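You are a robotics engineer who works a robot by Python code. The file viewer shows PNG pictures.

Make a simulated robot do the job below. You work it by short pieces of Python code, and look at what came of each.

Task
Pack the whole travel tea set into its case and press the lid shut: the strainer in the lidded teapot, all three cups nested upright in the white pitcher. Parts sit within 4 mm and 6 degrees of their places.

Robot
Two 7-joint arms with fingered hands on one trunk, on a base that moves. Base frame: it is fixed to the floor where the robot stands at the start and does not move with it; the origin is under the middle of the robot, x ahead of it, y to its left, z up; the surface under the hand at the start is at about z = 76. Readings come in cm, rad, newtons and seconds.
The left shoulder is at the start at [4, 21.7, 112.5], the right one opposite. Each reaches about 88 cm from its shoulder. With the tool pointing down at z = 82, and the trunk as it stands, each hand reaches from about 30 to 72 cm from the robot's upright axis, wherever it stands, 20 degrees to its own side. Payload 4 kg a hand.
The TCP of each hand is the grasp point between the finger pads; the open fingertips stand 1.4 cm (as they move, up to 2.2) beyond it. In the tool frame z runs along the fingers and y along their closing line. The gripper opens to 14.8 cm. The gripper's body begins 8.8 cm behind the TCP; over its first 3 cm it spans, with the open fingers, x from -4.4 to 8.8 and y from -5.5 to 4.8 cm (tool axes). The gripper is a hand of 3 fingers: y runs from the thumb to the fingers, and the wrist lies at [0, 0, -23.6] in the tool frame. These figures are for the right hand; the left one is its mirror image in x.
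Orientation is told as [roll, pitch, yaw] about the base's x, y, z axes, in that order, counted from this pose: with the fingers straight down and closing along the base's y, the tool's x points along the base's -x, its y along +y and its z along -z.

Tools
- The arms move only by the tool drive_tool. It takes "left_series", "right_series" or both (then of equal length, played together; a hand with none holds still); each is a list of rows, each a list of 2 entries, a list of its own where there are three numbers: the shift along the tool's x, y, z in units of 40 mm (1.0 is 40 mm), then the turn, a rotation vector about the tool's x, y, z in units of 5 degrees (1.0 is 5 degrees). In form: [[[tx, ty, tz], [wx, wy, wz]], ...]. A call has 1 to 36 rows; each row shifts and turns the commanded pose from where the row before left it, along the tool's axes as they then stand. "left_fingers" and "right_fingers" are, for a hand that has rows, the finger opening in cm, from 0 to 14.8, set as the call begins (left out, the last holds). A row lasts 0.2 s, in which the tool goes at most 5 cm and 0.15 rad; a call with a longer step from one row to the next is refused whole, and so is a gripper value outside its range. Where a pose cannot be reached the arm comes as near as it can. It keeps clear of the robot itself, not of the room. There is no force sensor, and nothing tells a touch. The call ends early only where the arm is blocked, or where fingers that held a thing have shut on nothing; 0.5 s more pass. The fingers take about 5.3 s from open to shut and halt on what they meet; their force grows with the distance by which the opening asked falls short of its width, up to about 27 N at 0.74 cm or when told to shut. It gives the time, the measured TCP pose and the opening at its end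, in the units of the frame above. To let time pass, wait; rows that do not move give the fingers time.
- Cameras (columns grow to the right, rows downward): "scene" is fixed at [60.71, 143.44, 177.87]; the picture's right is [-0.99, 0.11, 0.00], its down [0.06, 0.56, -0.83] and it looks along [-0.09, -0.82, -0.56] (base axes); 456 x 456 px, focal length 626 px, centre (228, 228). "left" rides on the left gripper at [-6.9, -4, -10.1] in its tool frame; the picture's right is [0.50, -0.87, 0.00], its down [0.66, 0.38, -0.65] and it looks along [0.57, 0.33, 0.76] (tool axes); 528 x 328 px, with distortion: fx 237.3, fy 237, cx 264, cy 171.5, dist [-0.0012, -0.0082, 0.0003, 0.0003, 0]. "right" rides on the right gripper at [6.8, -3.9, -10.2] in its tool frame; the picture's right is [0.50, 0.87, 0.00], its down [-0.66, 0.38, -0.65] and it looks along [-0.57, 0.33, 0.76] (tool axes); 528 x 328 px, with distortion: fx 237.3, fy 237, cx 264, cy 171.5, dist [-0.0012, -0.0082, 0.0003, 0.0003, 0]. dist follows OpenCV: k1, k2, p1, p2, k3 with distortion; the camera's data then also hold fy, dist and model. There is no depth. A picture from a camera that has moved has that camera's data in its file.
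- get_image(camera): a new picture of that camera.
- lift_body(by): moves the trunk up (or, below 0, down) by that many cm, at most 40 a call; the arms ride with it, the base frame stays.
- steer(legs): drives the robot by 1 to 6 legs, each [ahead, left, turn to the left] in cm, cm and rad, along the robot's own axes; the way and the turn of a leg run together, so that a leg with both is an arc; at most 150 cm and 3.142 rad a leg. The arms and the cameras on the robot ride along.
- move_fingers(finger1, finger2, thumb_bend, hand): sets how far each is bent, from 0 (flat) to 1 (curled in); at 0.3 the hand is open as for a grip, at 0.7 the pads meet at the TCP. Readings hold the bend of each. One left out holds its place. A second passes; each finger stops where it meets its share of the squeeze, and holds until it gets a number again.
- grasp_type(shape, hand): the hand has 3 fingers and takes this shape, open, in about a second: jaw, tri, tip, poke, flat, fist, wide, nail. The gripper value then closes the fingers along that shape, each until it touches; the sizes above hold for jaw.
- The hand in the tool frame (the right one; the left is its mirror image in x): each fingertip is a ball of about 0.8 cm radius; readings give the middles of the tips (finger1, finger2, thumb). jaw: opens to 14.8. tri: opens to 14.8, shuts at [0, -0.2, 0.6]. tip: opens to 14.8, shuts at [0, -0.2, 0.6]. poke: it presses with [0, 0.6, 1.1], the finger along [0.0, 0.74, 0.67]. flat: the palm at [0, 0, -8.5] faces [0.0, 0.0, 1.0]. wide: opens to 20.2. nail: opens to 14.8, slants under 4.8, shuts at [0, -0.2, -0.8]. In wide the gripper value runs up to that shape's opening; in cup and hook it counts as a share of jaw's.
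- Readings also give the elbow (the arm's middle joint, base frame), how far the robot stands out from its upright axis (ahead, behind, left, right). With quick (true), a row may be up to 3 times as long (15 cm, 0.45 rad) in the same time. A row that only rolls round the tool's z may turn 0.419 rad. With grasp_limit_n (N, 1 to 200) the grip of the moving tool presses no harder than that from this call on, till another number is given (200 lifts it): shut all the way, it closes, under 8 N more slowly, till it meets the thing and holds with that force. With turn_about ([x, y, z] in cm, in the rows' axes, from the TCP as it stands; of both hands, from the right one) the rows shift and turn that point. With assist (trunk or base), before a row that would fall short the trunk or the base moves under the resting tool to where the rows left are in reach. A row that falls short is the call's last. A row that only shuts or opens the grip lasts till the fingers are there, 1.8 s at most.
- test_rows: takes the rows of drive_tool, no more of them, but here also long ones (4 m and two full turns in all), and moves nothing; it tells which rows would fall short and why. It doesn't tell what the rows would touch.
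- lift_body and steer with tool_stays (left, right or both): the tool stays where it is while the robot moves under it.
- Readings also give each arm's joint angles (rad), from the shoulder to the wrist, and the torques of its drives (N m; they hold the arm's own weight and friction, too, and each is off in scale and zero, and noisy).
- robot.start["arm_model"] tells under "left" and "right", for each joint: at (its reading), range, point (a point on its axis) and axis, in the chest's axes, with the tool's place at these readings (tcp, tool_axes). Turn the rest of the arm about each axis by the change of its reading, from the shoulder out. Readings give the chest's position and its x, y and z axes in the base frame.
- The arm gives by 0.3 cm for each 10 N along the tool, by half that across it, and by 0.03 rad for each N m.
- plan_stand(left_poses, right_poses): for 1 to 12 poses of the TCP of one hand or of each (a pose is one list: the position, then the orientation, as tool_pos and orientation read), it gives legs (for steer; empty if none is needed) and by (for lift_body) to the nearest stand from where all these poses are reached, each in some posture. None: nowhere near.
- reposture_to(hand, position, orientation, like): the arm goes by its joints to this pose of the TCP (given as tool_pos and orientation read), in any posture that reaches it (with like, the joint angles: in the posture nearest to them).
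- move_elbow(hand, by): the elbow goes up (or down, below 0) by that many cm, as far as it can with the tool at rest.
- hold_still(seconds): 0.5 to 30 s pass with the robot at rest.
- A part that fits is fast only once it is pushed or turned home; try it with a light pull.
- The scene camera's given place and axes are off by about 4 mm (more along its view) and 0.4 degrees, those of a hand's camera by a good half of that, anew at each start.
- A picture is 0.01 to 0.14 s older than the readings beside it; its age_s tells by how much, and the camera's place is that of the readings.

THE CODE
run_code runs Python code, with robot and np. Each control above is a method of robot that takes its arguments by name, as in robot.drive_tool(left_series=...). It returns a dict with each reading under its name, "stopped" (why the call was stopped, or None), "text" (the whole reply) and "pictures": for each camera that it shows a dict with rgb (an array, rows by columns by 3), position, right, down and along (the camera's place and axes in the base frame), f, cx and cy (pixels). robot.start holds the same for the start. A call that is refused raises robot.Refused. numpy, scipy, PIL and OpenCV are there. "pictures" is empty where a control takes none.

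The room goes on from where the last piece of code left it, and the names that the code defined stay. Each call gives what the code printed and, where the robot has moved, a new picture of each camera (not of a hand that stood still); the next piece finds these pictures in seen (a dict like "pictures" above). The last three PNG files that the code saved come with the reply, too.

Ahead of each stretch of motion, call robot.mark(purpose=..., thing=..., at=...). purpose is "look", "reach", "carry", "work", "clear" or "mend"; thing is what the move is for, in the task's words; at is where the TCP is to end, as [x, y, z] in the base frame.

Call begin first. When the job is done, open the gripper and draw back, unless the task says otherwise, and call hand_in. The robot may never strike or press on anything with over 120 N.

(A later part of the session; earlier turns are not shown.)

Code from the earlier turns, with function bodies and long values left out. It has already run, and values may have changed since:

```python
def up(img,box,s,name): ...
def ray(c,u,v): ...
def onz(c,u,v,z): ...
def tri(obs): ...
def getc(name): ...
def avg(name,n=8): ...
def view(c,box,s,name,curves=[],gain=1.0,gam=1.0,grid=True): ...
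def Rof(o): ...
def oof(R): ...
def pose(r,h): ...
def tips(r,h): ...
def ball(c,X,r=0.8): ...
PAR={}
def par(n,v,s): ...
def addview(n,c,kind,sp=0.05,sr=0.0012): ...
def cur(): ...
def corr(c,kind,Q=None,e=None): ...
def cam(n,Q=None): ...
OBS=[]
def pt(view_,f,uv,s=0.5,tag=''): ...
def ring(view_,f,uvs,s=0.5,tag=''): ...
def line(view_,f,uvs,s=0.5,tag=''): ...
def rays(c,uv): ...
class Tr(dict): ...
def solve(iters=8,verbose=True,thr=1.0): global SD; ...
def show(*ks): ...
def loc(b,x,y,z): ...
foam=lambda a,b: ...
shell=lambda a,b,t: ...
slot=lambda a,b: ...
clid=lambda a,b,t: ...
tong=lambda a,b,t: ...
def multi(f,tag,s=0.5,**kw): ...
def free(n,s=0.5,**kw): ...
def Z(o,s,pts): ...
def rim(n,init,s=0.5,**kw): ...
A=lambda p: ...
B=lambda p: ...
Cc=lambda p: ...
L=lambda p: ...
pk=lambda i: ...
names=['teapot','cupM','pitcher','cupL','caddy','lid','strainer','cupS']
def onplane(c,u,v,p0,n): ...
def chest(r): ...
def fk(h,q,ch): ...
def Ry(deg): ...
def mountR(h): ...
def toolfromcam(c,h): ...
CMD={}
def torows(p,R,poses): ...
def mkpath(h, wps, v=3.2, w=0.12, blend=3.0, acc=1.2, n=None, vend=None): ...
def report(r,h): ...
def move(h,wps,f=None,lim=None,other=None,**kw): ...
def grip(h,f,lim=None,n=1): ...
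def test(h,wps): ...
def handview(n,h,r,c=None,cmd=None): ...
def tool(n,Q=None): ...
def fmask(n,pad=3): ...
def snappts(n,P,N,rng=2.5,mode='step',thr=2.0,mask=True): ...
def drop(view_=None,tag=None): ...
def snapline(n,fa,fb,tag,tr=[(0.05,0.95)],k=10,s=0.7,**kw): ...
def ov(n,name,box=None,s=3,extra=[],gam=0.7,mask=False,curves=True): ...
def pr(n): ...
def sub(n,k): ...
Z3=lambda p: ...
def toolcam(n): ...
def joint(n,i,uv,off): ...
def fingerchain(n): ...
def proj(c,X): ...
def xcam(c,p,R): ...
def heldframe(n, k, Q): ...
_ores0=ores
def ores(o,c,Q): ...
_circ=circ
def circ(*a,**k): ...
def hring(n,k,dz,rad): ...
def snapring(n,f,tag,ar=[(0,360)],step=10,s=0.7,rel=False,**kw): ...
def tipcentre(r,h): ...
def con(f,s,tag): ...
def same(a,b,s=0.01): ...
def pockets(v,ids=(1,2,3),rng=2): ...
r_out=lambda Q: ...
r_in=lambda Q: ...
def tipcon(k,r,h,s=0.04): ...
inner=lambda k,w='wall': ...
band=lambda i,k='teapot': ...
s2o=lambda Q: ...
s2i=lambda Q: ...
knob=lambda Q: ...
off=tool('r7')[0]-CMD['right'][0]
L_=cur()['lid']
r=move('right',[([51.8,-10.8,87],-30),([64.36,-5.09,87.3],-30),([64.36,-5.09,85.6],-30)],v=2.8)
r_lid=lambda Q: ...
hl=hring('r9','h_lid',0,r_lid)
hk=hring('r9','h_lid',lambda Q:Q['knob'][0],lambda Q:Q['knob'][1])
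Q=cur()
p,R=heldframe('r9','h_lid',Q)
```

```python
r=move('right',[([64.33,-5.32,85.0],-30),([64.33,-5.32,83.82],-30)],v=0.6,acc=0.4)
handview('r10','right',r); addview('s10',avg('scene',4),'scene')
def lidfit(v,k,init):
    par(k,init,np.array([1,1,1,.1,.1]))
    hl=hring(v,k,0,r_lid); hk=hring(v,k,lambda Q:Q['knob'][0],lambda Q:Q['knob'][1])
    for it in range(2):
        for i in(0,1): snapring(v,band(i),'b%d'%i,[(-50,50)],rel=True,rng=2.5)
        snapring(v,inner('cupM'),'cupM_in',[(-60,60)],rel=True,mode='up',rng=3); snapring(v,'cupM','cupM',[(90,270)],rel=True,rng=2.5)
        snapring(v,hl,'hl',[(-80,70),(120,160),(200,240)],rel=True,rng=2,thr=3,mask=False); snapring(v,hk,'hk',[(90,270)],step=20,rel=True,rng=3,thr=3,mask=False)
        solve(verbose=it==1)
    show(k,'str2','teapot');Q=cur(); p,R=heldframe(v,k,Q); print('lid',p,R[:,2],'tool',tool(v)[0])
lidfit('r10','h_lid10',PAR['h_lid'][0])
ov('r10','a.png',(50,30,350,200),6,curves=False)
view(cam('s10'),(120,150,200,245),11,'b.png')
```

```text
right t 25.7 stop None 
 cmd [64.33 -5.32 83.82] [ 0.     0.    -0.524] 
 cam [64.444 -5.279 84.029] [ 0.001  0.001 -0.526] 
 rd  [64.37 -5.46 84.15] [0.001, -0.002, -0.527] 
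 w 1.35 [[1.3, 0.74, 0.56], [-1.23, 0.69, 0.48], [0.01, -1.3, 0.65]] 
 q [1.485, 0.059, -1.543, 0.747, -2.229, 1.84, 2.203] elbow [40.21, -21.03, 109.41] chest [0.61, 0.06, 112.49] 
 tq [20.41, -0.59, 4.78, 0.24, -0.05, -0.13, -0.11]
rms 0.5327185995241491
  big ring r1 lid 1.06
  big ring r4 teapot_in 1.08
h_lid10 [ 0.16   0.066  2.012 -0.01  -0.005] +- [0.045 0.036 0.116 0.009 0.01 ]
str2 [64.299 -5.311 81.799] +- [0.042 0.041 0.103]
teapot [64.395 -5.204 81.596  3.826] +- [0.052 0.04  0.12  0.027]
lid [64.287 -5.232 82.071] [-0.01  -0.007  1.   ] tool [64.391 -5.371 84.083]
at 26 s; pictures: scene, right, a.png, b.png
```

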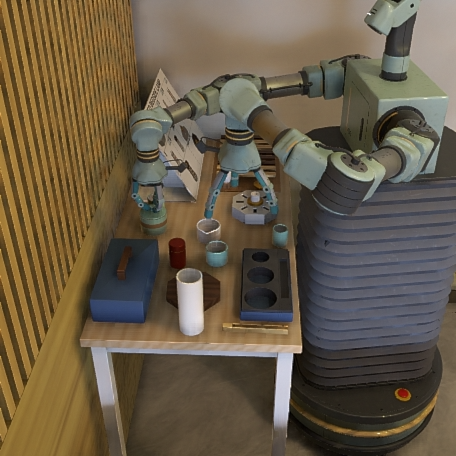

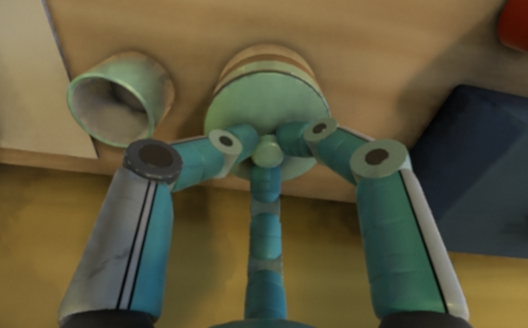

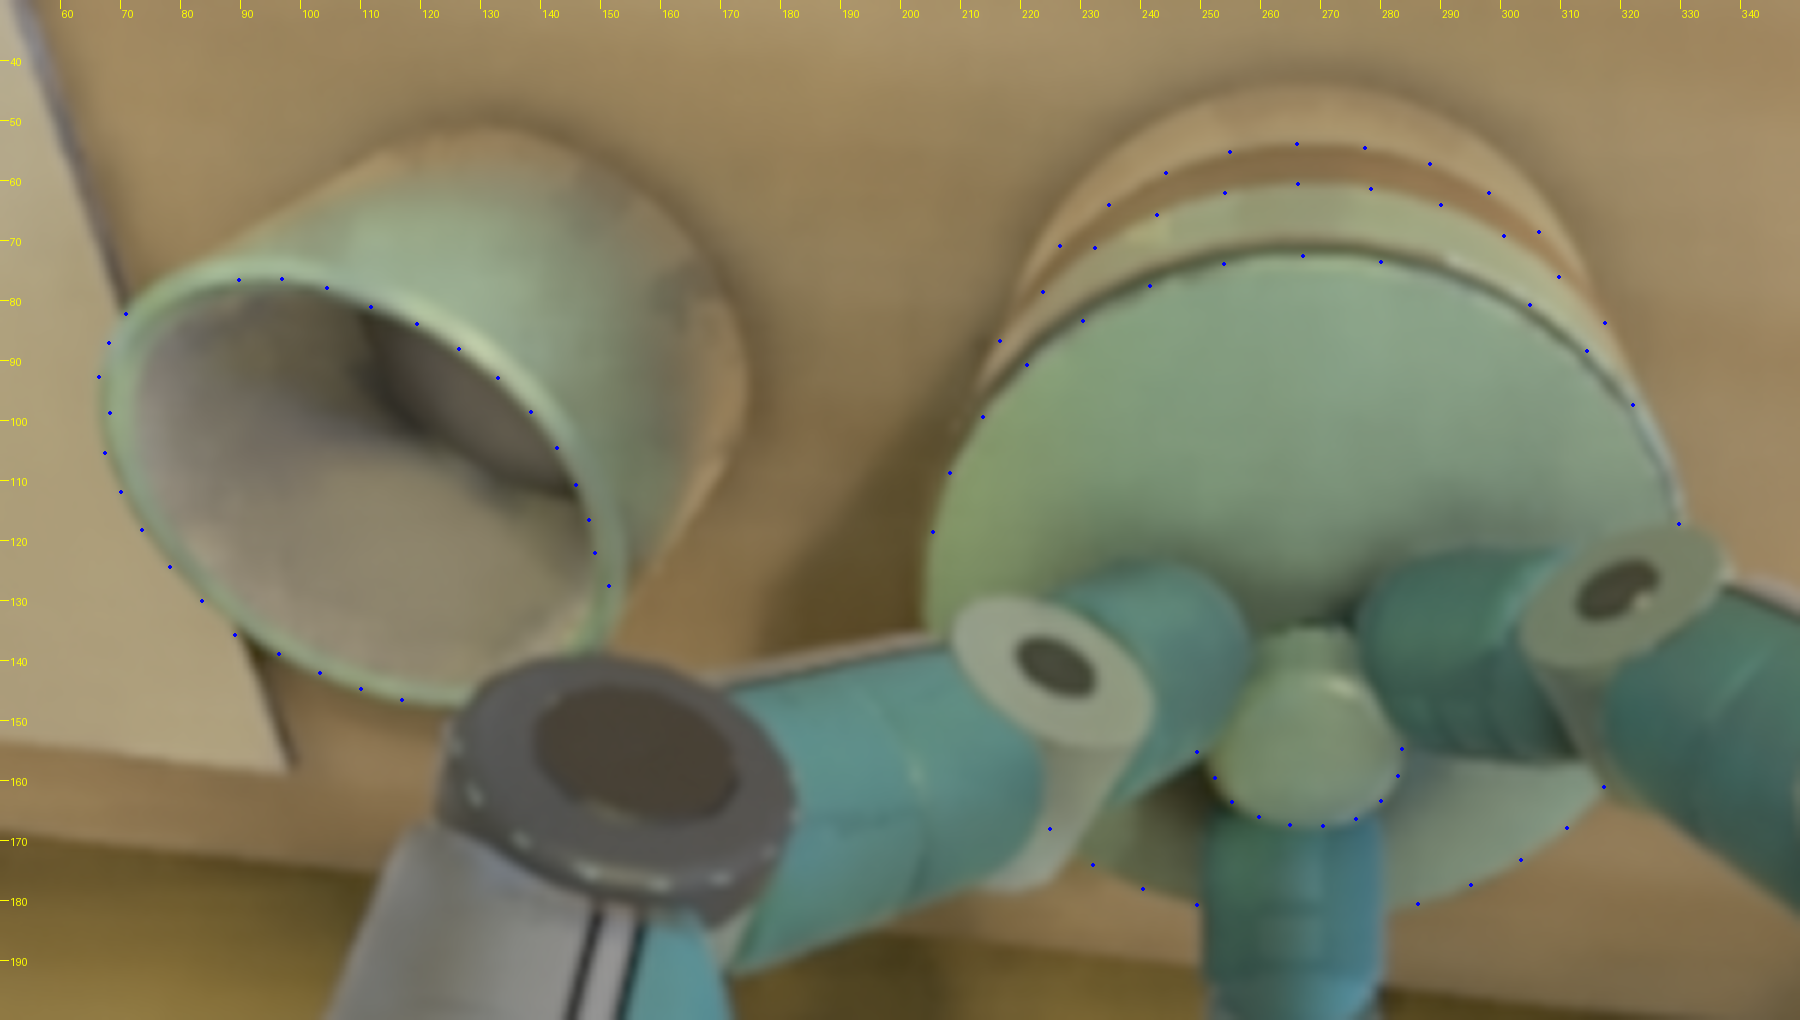

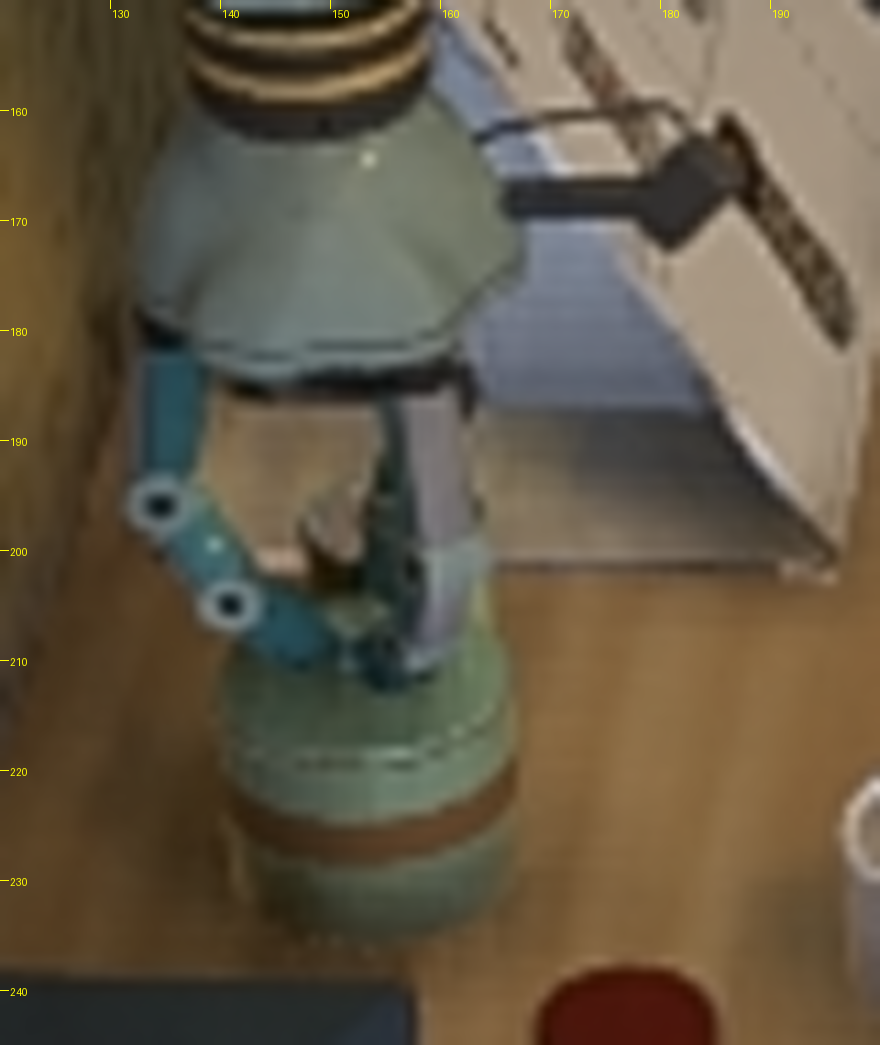

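```python
robot.mark(purpose='clear',thing='teapot lid',at=[64.3,-5.3,84.0])
r=grip('right',3.2)
handview('r11','right',r)
show('cupL','pitcher','tongs')
test('left',[([47.1,38.8,104],110),([47.1,38.8,77.7],110),([47.1,38.8,85],110),([32,20.1,85],20),([32,20.1,80.5],20)])
cL=cur()['cupL']
robot.mark(purpose='reach',thing='large cup',at=[float(cL[0]),float(cL[1]),80.8])
r=move('right',[([64.33,-5.32,88.5],-30),([cL[0]+.08,cL[1]+.12,88.5],-11),([cL[0]+.08,cL[1]+.12,84.5],-11)],f=7.4,v=2.3,other=('left',[([47.1,38.8,104],110)],4.2))
handview('r12','right',r); handview('l1','left',r); addview('s12',avg('scene',4),'scene')
Q=cur()
def box(f,*a): return np.array([f(i,j,*a)(cur()) for i,j in[(1,1),(1,-1),(-1,-1),(-1,1),(1,1)]])
def dense(P,k=8): return np.concatenate([P[i]+(P[i+1]-P[i])*np.linspace(0,1,k)[:,None] for i in range(len(P)-1)])
def world(ns): 
    Q=cur(); return [circ(*Q[n]) for n in ns]+[circ(*pk(i)(Q)) for i in (1,2,3)]+[dense(box(foam)),dense(box(slot))]
ov('r12','a.png',extra=world(['cupL','pitcher','caddy','cupS']))
ov('l1','b.png',extra=world(['cupL','pitcher','caddy','cupS','tube'])+[dense(box(tong,1))])
ov('r11','c.png',(50,30,350,200),5)
```

```text
right t 27.6 stop None 
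 cmd [64.33 -5.32 83.82] [ 0.     0.    -0.524] 
 cam [64.437 -5.293 84.002] [ 0.002  0.001 -0.526] 
 rd  [64.35 -5.47 84.13] [0.001, -0.002, -0.526] 
 w 3.28 [[2.11, 1.24, 0.58], [-2.14, 1.21, 0.69], [0.13, -2.37, 0.62]] 
 q [1.484, 0.061, -1.541, 0.747, -2.229, 1.838, 2.203] elbow [40.46, -21.0, 109.21] chest [0.58, 0.06, 112.49] 
 tq [20.62, -0.31, 4.38, 0.17, -0.11, 0.1, -0.11]
cupL [48.187 11.799 80.6    2.872] +- [0.067 0.081 0.121 0.041]
pitcher [49.324  0.984 80.477  3.214] +- [0.05  0.068 0.116 0.033]
tongs [42.196 39.026 -0.18 ] +- [0.085 0.114 0.005]
every row is in reach
left fingertips at the last pose, as now bent (base frame): [[37.1, 26.2, 80.1], [23.8, 21.3, 80.1], [34.7, 12.2, 80.1]]
right t 31.5 stop None 
 cmd [48.267 11.919 84.5  ] [ 0.     0.    -0.192] 
 cam [48.201 11.793 84.76 ] [-0.002 -0.003 -0.197] 
 rd  [48.21 11.64 84.59] [-0.003, -0.003, -0.197] 
 w 7.43 [[3.83, 2.35, 0.57], [-3.9, 2.23, 0.57], [0.02, -4.44, 0.57]] 
 q [1.471, -0.091, -1.56, 1.309, -2.29, 1.901, 2.557] elbow [39.97, -15.37, 109.04] chest [0.4, 0.29, 112.53] 
 tq [18.29, -1.55, 6.96, 0.55, 0.04, 0.06, -0.09]
left t 31.5 stop None 
 cmd [ 47.1  38.8 104. ] [0.   0.   1.92] 
 cam [ 47.249  38.828 103.848] [-0.    -0.     1.919] 
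 rd  [ 47.17  38.78 103.97] [-0.001, -0.001, 1.919] 
 w 4.2 [[-2.5, 1.45, 0.62], [2.51, 1.49, 0.57], [-0.02, -2.91, 0.59]] 
 q [1.829, 1.051, -1.44, 1.66, -2.36, 2.456, 0.042] elbow [24.13, 52.22, 118.13] chest [0.4, 0.29, 112.53] 
 tq [9.97, -2.1, 6.28, -0.26, 0.1, -0.04, 0.05]
at 31 s; pictures: scene, right, left, a.png, b.png, c.png
```

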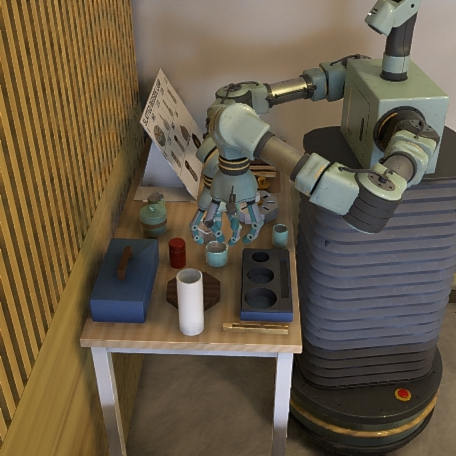

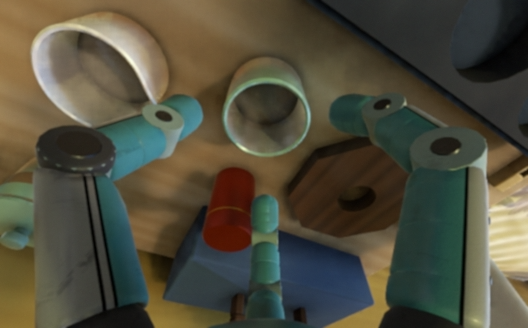

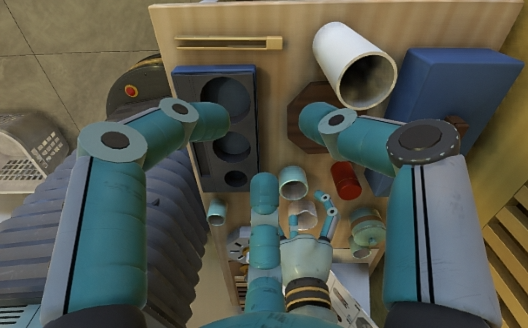

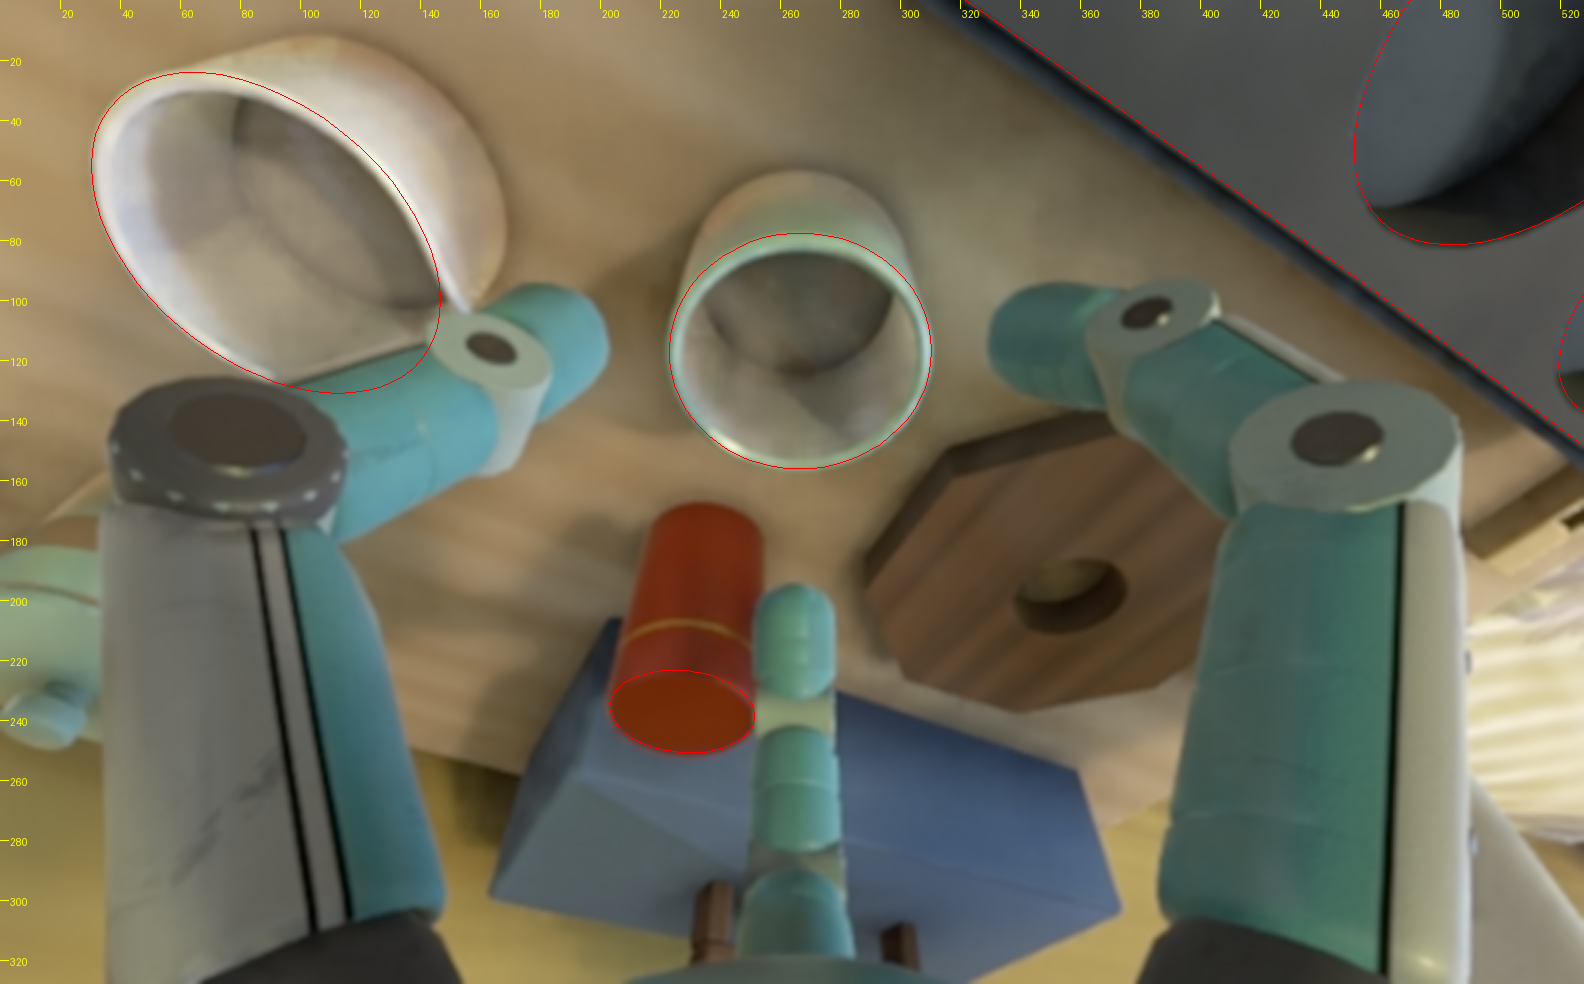

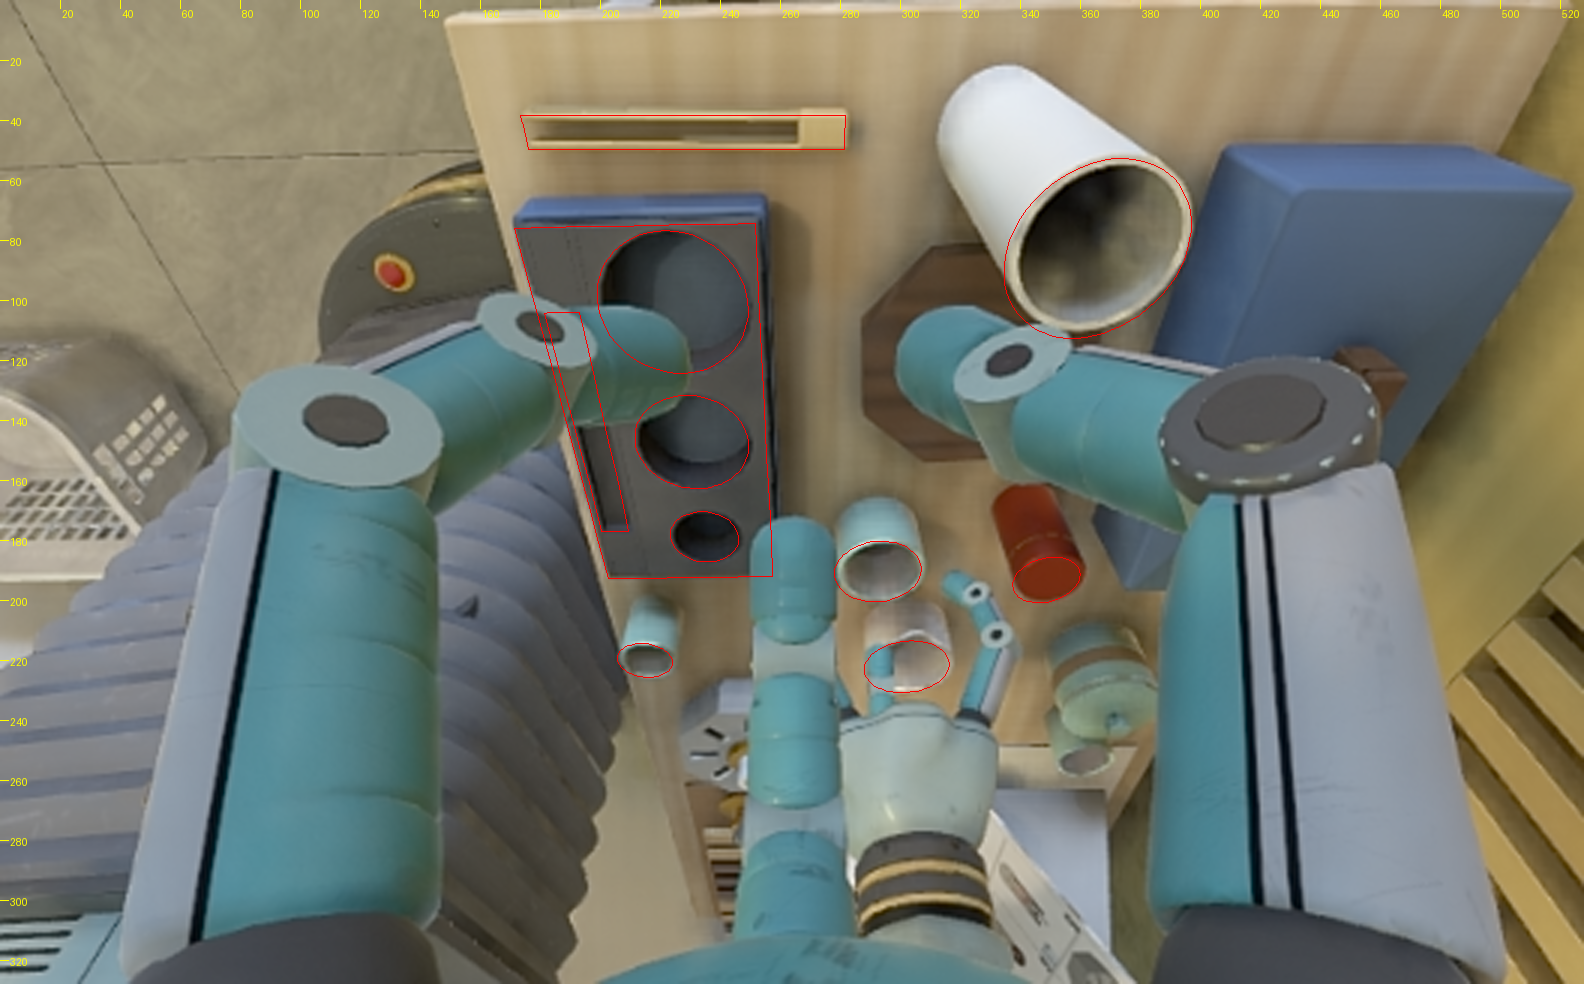

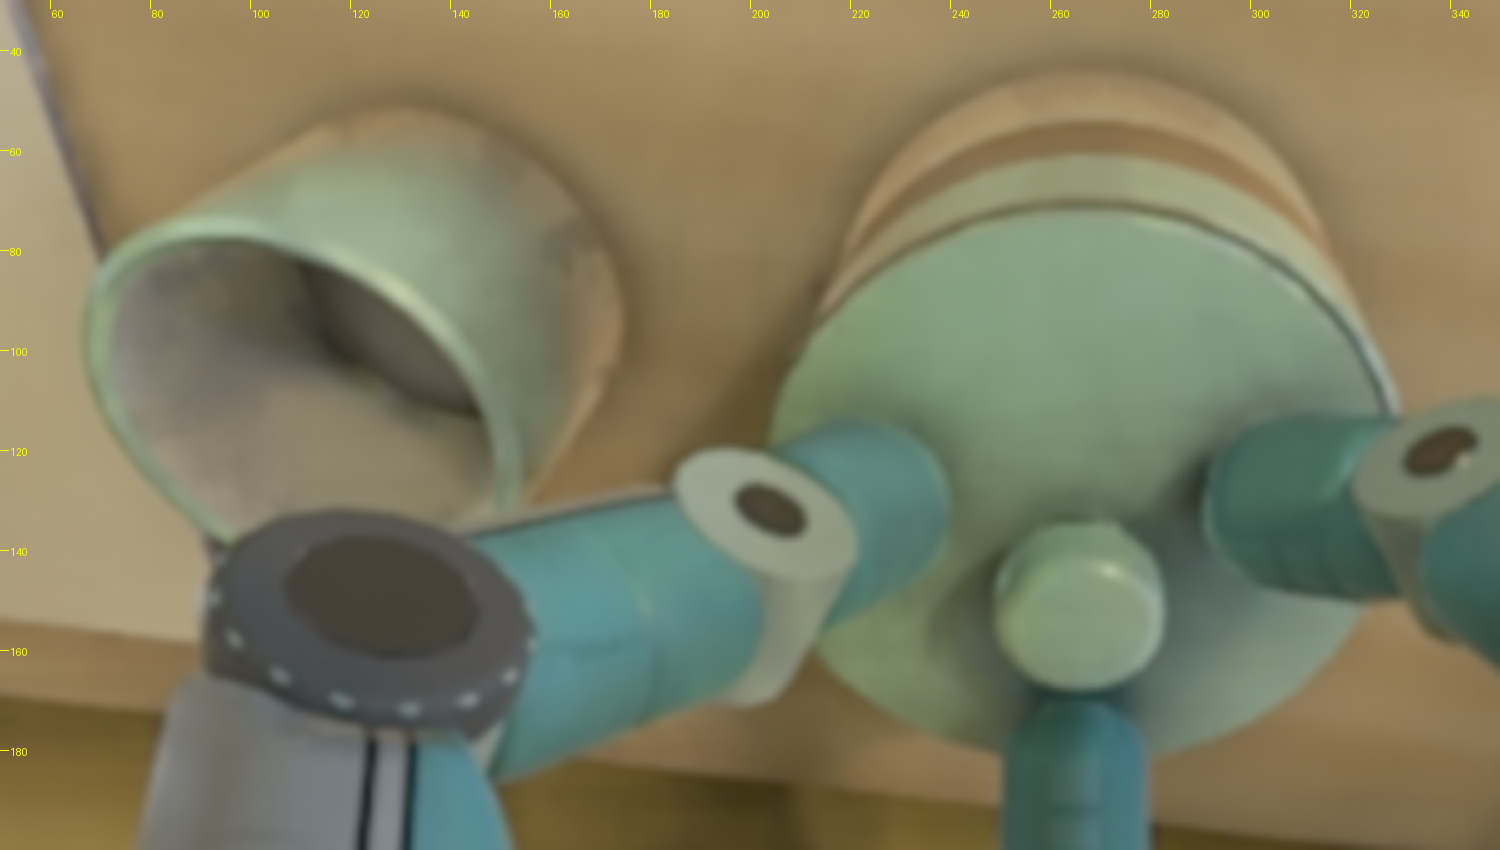

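```python
def ringres(c,g,uv):
    x,y,z,r=g[:4]; d=rays(c,uv); k=(z-c['position'][2])/d[:,2]
    X=c['position']+d*k[:,None]; w=X[:,:2]-[x,y]; rr=np.linalg.norm(w,axis=1); n=w/rr[:,None]
    gg=[np.sum(n*(k[:,None]*(a[None,:2]-d[:,:2]*a[2]/d[:,2:3])),1)/c['f'] for a in (c['right'],c['down'])]
    if len(g)>4: r=r+g[4]*np.hypot(np.sum(d[:,:2]*n,1),d[:,2])/np.abs(d[:,2])
    return (rr-r)/np.hypot(*gg)
def ores(o,c,Q):
    if o[0]=='ring':
        g=o[2](Q)
        if isinstance(g,tuple): return ringres(xcam(c,g[0],g[1]),g[2],o[3])
        return ringres(c,g,o[3])
    return _ores0(o,c,Q)
def circ(*a,**k):
    if len(a)==3: return a[0]+circ(*a[2])@a[1].T
    if len(a)==5: return _circ(a[0],a[1],a[2],a[3]+a[4])
    return _circ(*a,**k)
def snapring(n,f,tag,ar=[(0,360)],step=10,s=0.7,rel=False,**kw):
    if isinstance(f,str): f=(lambda Q,k=f:Q[k])
    c=cam(n); g=f(cur())
    if isinstance(g,tuple): c=xcam(c,g[0],g[1]); g=g[2]
    x,y,z,rr=g[:4]; a=np.radians(np.concatenate([np.arange(a0,a1+.01 if a1-a0<360 else a1,step) for a0,a1 in ar]))
    if rel: a=a+np.arctan2(c['position'][1]-y,c['position'][0]-x)
    X=lambda a,rr:np.stack([x+rr*np.cos(a),y+rr*np.sin(a),z+0*a],1)
    if len(g)>4:
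        d=X(a,rr)-c['position']; rr=rr+g[4]*np.hypot(d[:,0]*np.cos(a)+d[:,1]*np.sin(a),d[:,2])/np.abs(d[:,2])
    P=proj(c,X(a,rr)); T=proj(c,X(a+.01,rr))-P; N=np.c_[T[:,1],-T[:,0]]; N/=np.linalg.norm(N,axis=1)[:,None]
    N*=np.sign(np.sum(N*(proj(c,X(a,rr+.1))-P),1))[:,None]
    uv=snappts(n,P,N,**kw); drop(n,tag)
    if len(uv): ring(n,f,uv,s,tag)
tor=lambda k,sg,w='wall':(lambda Q:np.r_[Q[k][:3],Q[k][3]-Q[w][0]/2,sg*Q[w][0]/2])
for i,o in enumerate(OBS):
    if o[0]=='ring':
        if o[5] in('cupM_in','pitcher_in'): OBS[i]=(o[0],o[1],tor(o[5][:-3],-1),*o[3:])
        if o[5]=='teapot_in': OBS[i]=(o[0],o[1],tor('teapot',-1,'wallT'),*o[3:])
        if o[5]=='cupM' and o[1] not in('s0','r0'): OBS[i]=(o[0],o[1],tor('cupM',1),*o[3:])
def cupsnap(v,k,ain=[(-50,50)],aout=[(90,270)],rng=2,**kw):
    snapring(v,tor(k,-1),k+'_in',ain,rel=True,mode='up',rng=rng,**kw); snapring(v,tor(k,1),k,aout,rel=True,rng=rng,**kw)
multi(clid(-1,1,0),'L',.8,r12=(358.7,256.7),l1=(408.5,48)); multi(clid(-1,1,1),'L',.8,r12=(374.3,303.7),l1=(432.3,62.7)); multi(clid(1,-1,1),'L',.8,r12=(162.7,298)); multi(clid(1,1,1),'L',.8,l1=(524.5,62.5)); multi(clid(1,1,0),'L',.8,l1=(491,48.5)); multi(clid(-1,-1,1),'L',.8,l1=(374.5,196.5))
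multi(lambda Q:np.r_[Q['tc'],Q['tz']],'tc',l1=(148.3,7))
multi(tong(1,-1,1),'t',l1=(282,49.7)); multi(tong(-1,-1,1),'t',l1=(176.5,49.7))
for it in range(2):
    cupsnap('r12','cupL'); cupsnap('r12','pitcher',[(-60,20)],[(110,280)]); cupsnap('r1','cupL',rng=1.5); cupsnap('r2','cupL',rng=1.5); cupsnap('l1','cupL',step=20,rng=1.5); cupsnap('l1','cupS',step=30,rng=1.5)
    cupsnap('r3','cupS',[(-60,20)],[(200,270)],rng=2.5); cupsnap('r1','cupS',[(-60,20)],[(200,270)],rng=2.5)
    snapring('r7',tor('pitcher',1),'pitcher',[(90,190)],rel=True,rng=2,mode='dn')
    pockets('r12',(2,3)); pockets('l1'); snapline('r12',foam(1,-1),foam(1,1),'foam+x',k=20,rng=1.5,thr=4)
    for v in('r12','r1','l1'): snapring(v,'caddy','caddy',[(90,270)],rel=True,step=20,rng=2)
    solve(verbose=it==1)
show('m_right','m_left','tz','cupL','cupM','cupS','pitcher','wall','caddy');off=tool('r12')[0]-CMD['right'][0];print(off)
ov('r12','a.png',(20,0,340,180),5)
```

```text
rms 0.5492149485281824
  big pt r0 L 1.02
  big ring r1 lid 1.07
  big ring r4 teapot_in 1.08
  big pt r12 L 1.08
  big pt l1 L 1.31
  big pt l1 L 1.33
  big ring r3 cupS 1.01
m_right [-0.056 -0.035  0.244  0.    -0.001 -0.001] +- [0.032 0.071 0.074 0.001 0.001 0.001]
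m_left [-0.038  0.146  0.42  -0.002 -0.003  0.003] +- [0.109 0.11  0.107 0.002 0.002 0.002]
tz [76.02] +- [0.107]
cupL [48.206 11.853 80.573  2.864] +- [0.04  0.042 0.097 0.014]
cupM [ 63.399 -14.753  80.846   2.455] +- [0.056 0.065 0.124 0.018]
cupS [30.24   6.001 80.952  2.047] +- [0.049 0.053 0.101 0.023]
pitcher [49.331  1.033 80.443  3.254] +- [0.039 0.04  0.1   0.016]
wall [0.223] +- [0.02]
caddy [58.498 11.894 83.11   2.08 ] +- [0.057 0.051 0.102 0.032]
[-0.104 -0.216  0.182]
at 31 s; pictures: a.png
```

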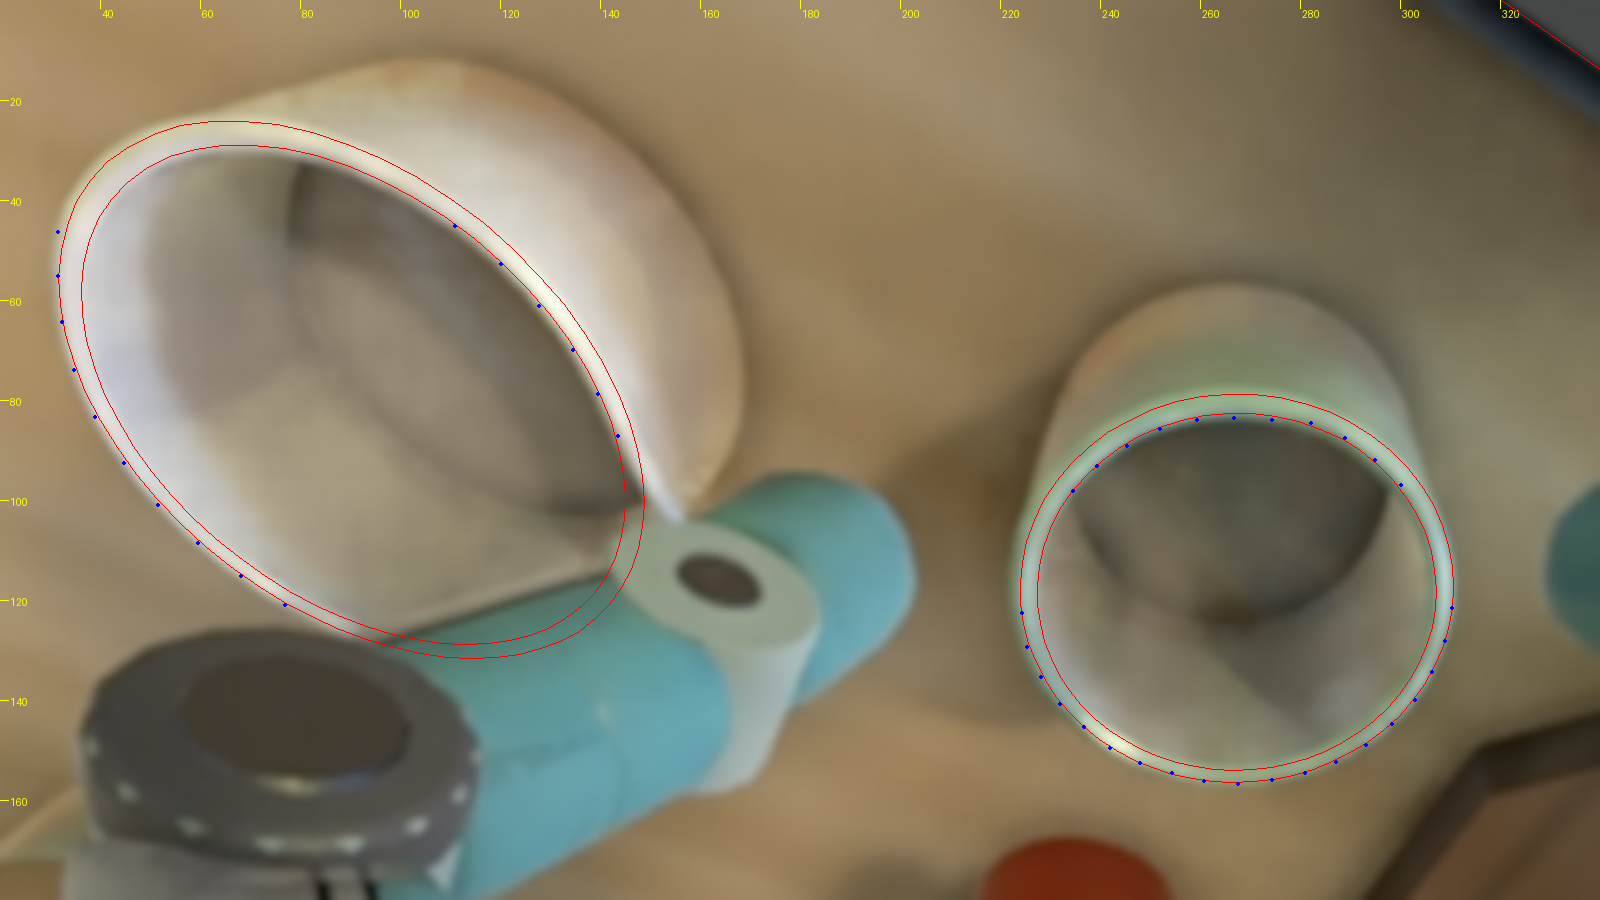

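```python
cL=cur()['cupL']
r=move('right',[(np.array([cL[0],cL[1],80.85])-off,-11)],v=1.5,acc=0.7)
handview('r13','right',r)
r=grip('right',0,lim=6)
handview('r14','right',r)
def htor(v,hk,k,sg): return lambda Q:(*heldframe(v,hk,Q),np.array([0,0,0,Q[k][3]-Q['wall'][0]/2,sg*Q['wall'][0]/2]))
def hcupsnap(v,hk,k,rng=2):
    snapring(v,htor(v,hk,k,-1),'hin',[(-50,50)],rel=True,mode='up',rng=rng,mask=False); snapring(v,htor(v,hk,k,1),'hout',[(90,160),(200,270)],rel=True,rng=rng,mask=False)
par('h14',[0,0,0.28,0,0],np.array([1,1,1,.05,.05])); tipcon('h14',r,'right')
for it in range(2):
    cupsnap('r13','cupL',rng=3-it)
    for v in('r13','r14'):
        cupsnap(v,'pitcher',[(-60,20)],[(110,280)],rng=3-it); pockets(v,(2,3),rng=4-2*it); snapline(v,foam(1,-1),foam(1,1),'foam+x',k=20,rng=2,thr=4)
    hcupsnap('r14','h14','cupL',3.5-1.5*it)
    solve(verbose=False)
show('cupL','h14');print(tool('r13')[0],tool('r14')[0],heldframe('r14','h14',cur())[0])
ov('r14','a.png')
view(corr(avg('left',16),'left'),(260,150,350,240),10,'b.png')
```

```text
right t 32.8 stop None 
 cmd [48.31  12.069 80.668] [ 0.     0.    -0.192] 
 cam [48.362 12.061 80.91 ] [-0.003 -0.003 -0.195] 
 rd  [48.3  11.84 80.65] [-0.005, -0.004, -0.195] 
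 w 7.43 [[3.83, 2.35, 0.57], [-3.9, 2.23, 0.57], [0.02, -4.44, 0.57]] 
 q [1.401, -0.103, -1.588, 1.269, -2.321, 1.841, 2.562] elbow [39.11, -14.67, 106.23] chest [0.41, 0.3, 112.52] 
 tq [18.23, -1.22, 6.77, 1.29, -0.04, 0.0, -0.03]
right t 34.4 stop None 
 cmd [48.31  12.069 80.668] [ 0.     0.    -0.192] 
 cam [48.354 12.048 80.944] [-0.002 -0.003 -0.196] 
 rd  [48.3  11.82 80.68] [-0.002, -0.004, -0.197] 
 w 5.38 [[3.11, 1.71, 0.67], [-2.97, 1.71, 0.62], [0.0, -3.44, 0.61]] 
 q [1.401, -0.103, -1.588, 1.271, -2.321, 1.841, 2.564] elbow [39.11, -14.67, 106.23] chest [0.41, 0.29, 112.52] 
 tq [18.52, -1.62, 6.84, 1.05, 0.04, 0.07, -0.1]
cupL [48.222 11.841 80.556  2.859] +- [0.036 0.036 0.095 0.012]
h14 [0.081 0.138 0.172 0.012 0.005] +- [0.03  0.03  0.106 0.011 0.01 ]
[48.289 11.936 80.756] [48.293 11.909 80.794] [48.242 12.06  80.621]
at 34 s; pictures: scene, right, a.png, b.png
```

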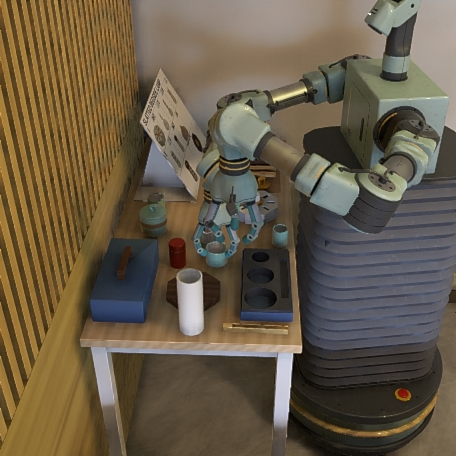

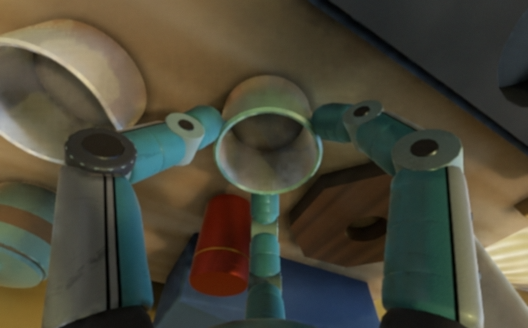

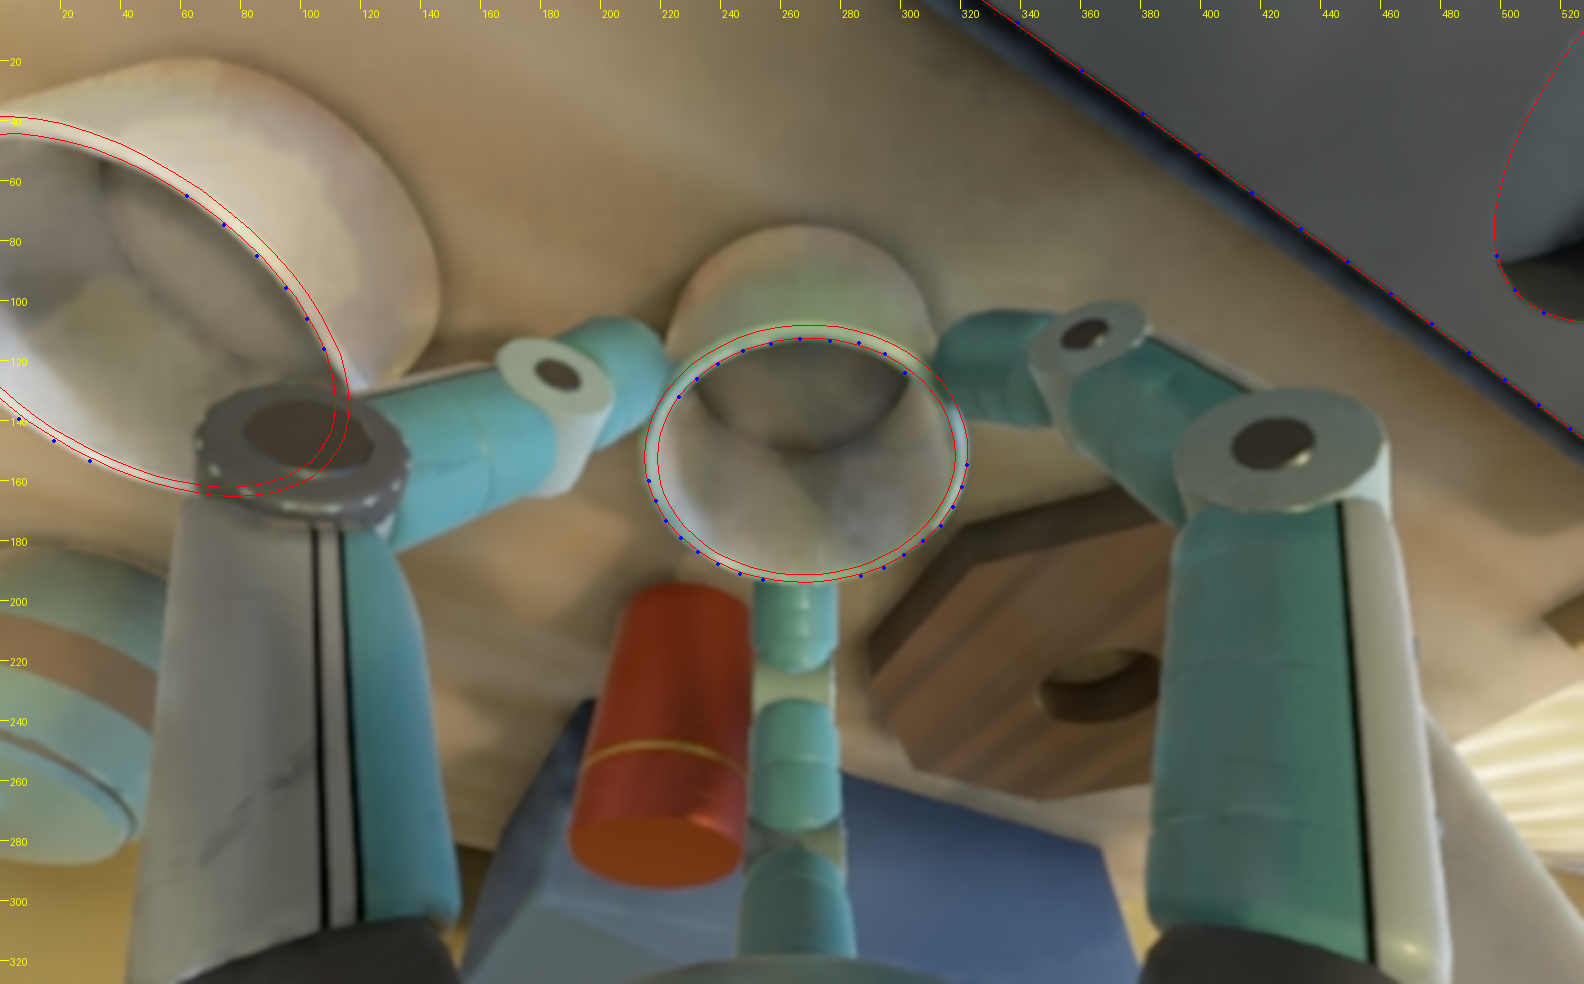

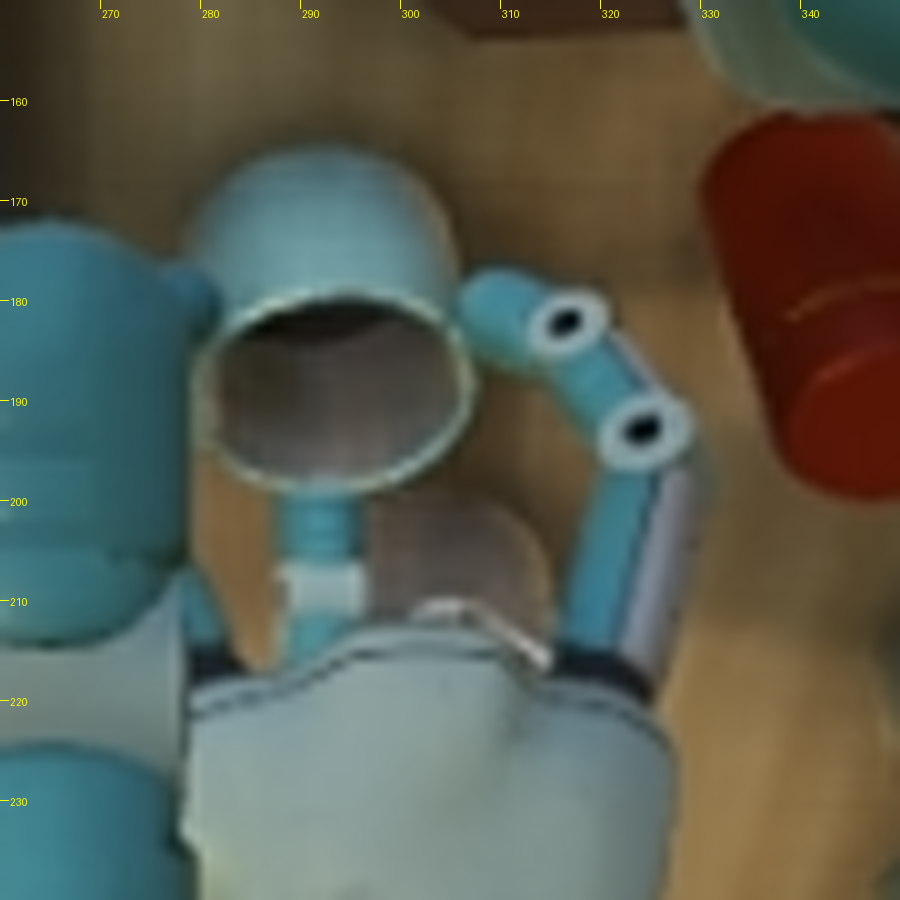

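```python
Q=cur(); pc=Q['pitcher']; d=heldframe('r14','h14',Q)[0]-tool('r14')[0]
off=np.array([-0.06,-0.15,0.13]); tgt=np.array([pc[0]-d[0],pc[1]-d[1],86.0])-off
robot.mark(purpose='carry',thing='large cup into the pitcher',at=[float(pc[0]),float(pc[1]),81.9])
r=move('right',[(np.r_[CMD['right'][0][:2],87.6],-11),(np.r_[tgt[:2],87.6],-11),(tgt,-11)],v=2.4,blend=2.0)
handview('r15','right',r)
par('h15',PAR['h14'][0],np.array([.3,.3,.3,.05,.05]))
Q=cur()
ov('r15','a.png',extra=world(['pitcher','caddy','cupS','cupM'])+[circ(*htor('r15','h15','cupL',1)(Q))])
ov('r15','b.png',(190,20,340,205),7)
```

```text
right t 37.1 stop None 
 cmd [49.451  1.025 85.87 ] [ 0.     0.    -0.192] 
 cam [49.37   0.92  85.968] [-0.003  0.006 -0.196] 
 rd  [49.34  0.87 85.87] [-0.003, 0.005, -0.197] 
 w 5.38 [[3.11, 1.71, 0.67], [-2.97, 1.71, 0.62], [0.0, -3.44, 0.61]] 
 q [1.494, 0.199, -1.541, 1.564, -2.271, 1.932, 2.505] elbow [40.58, -26.14, 109.68] chest [0.51, 0.22, 112.14] 
 tq [19.71, -0.7, 7.4, 0.71, 0.04, 0.11, -0.08]
at 37 s; pictures: scene, right, a.png, b.png
```

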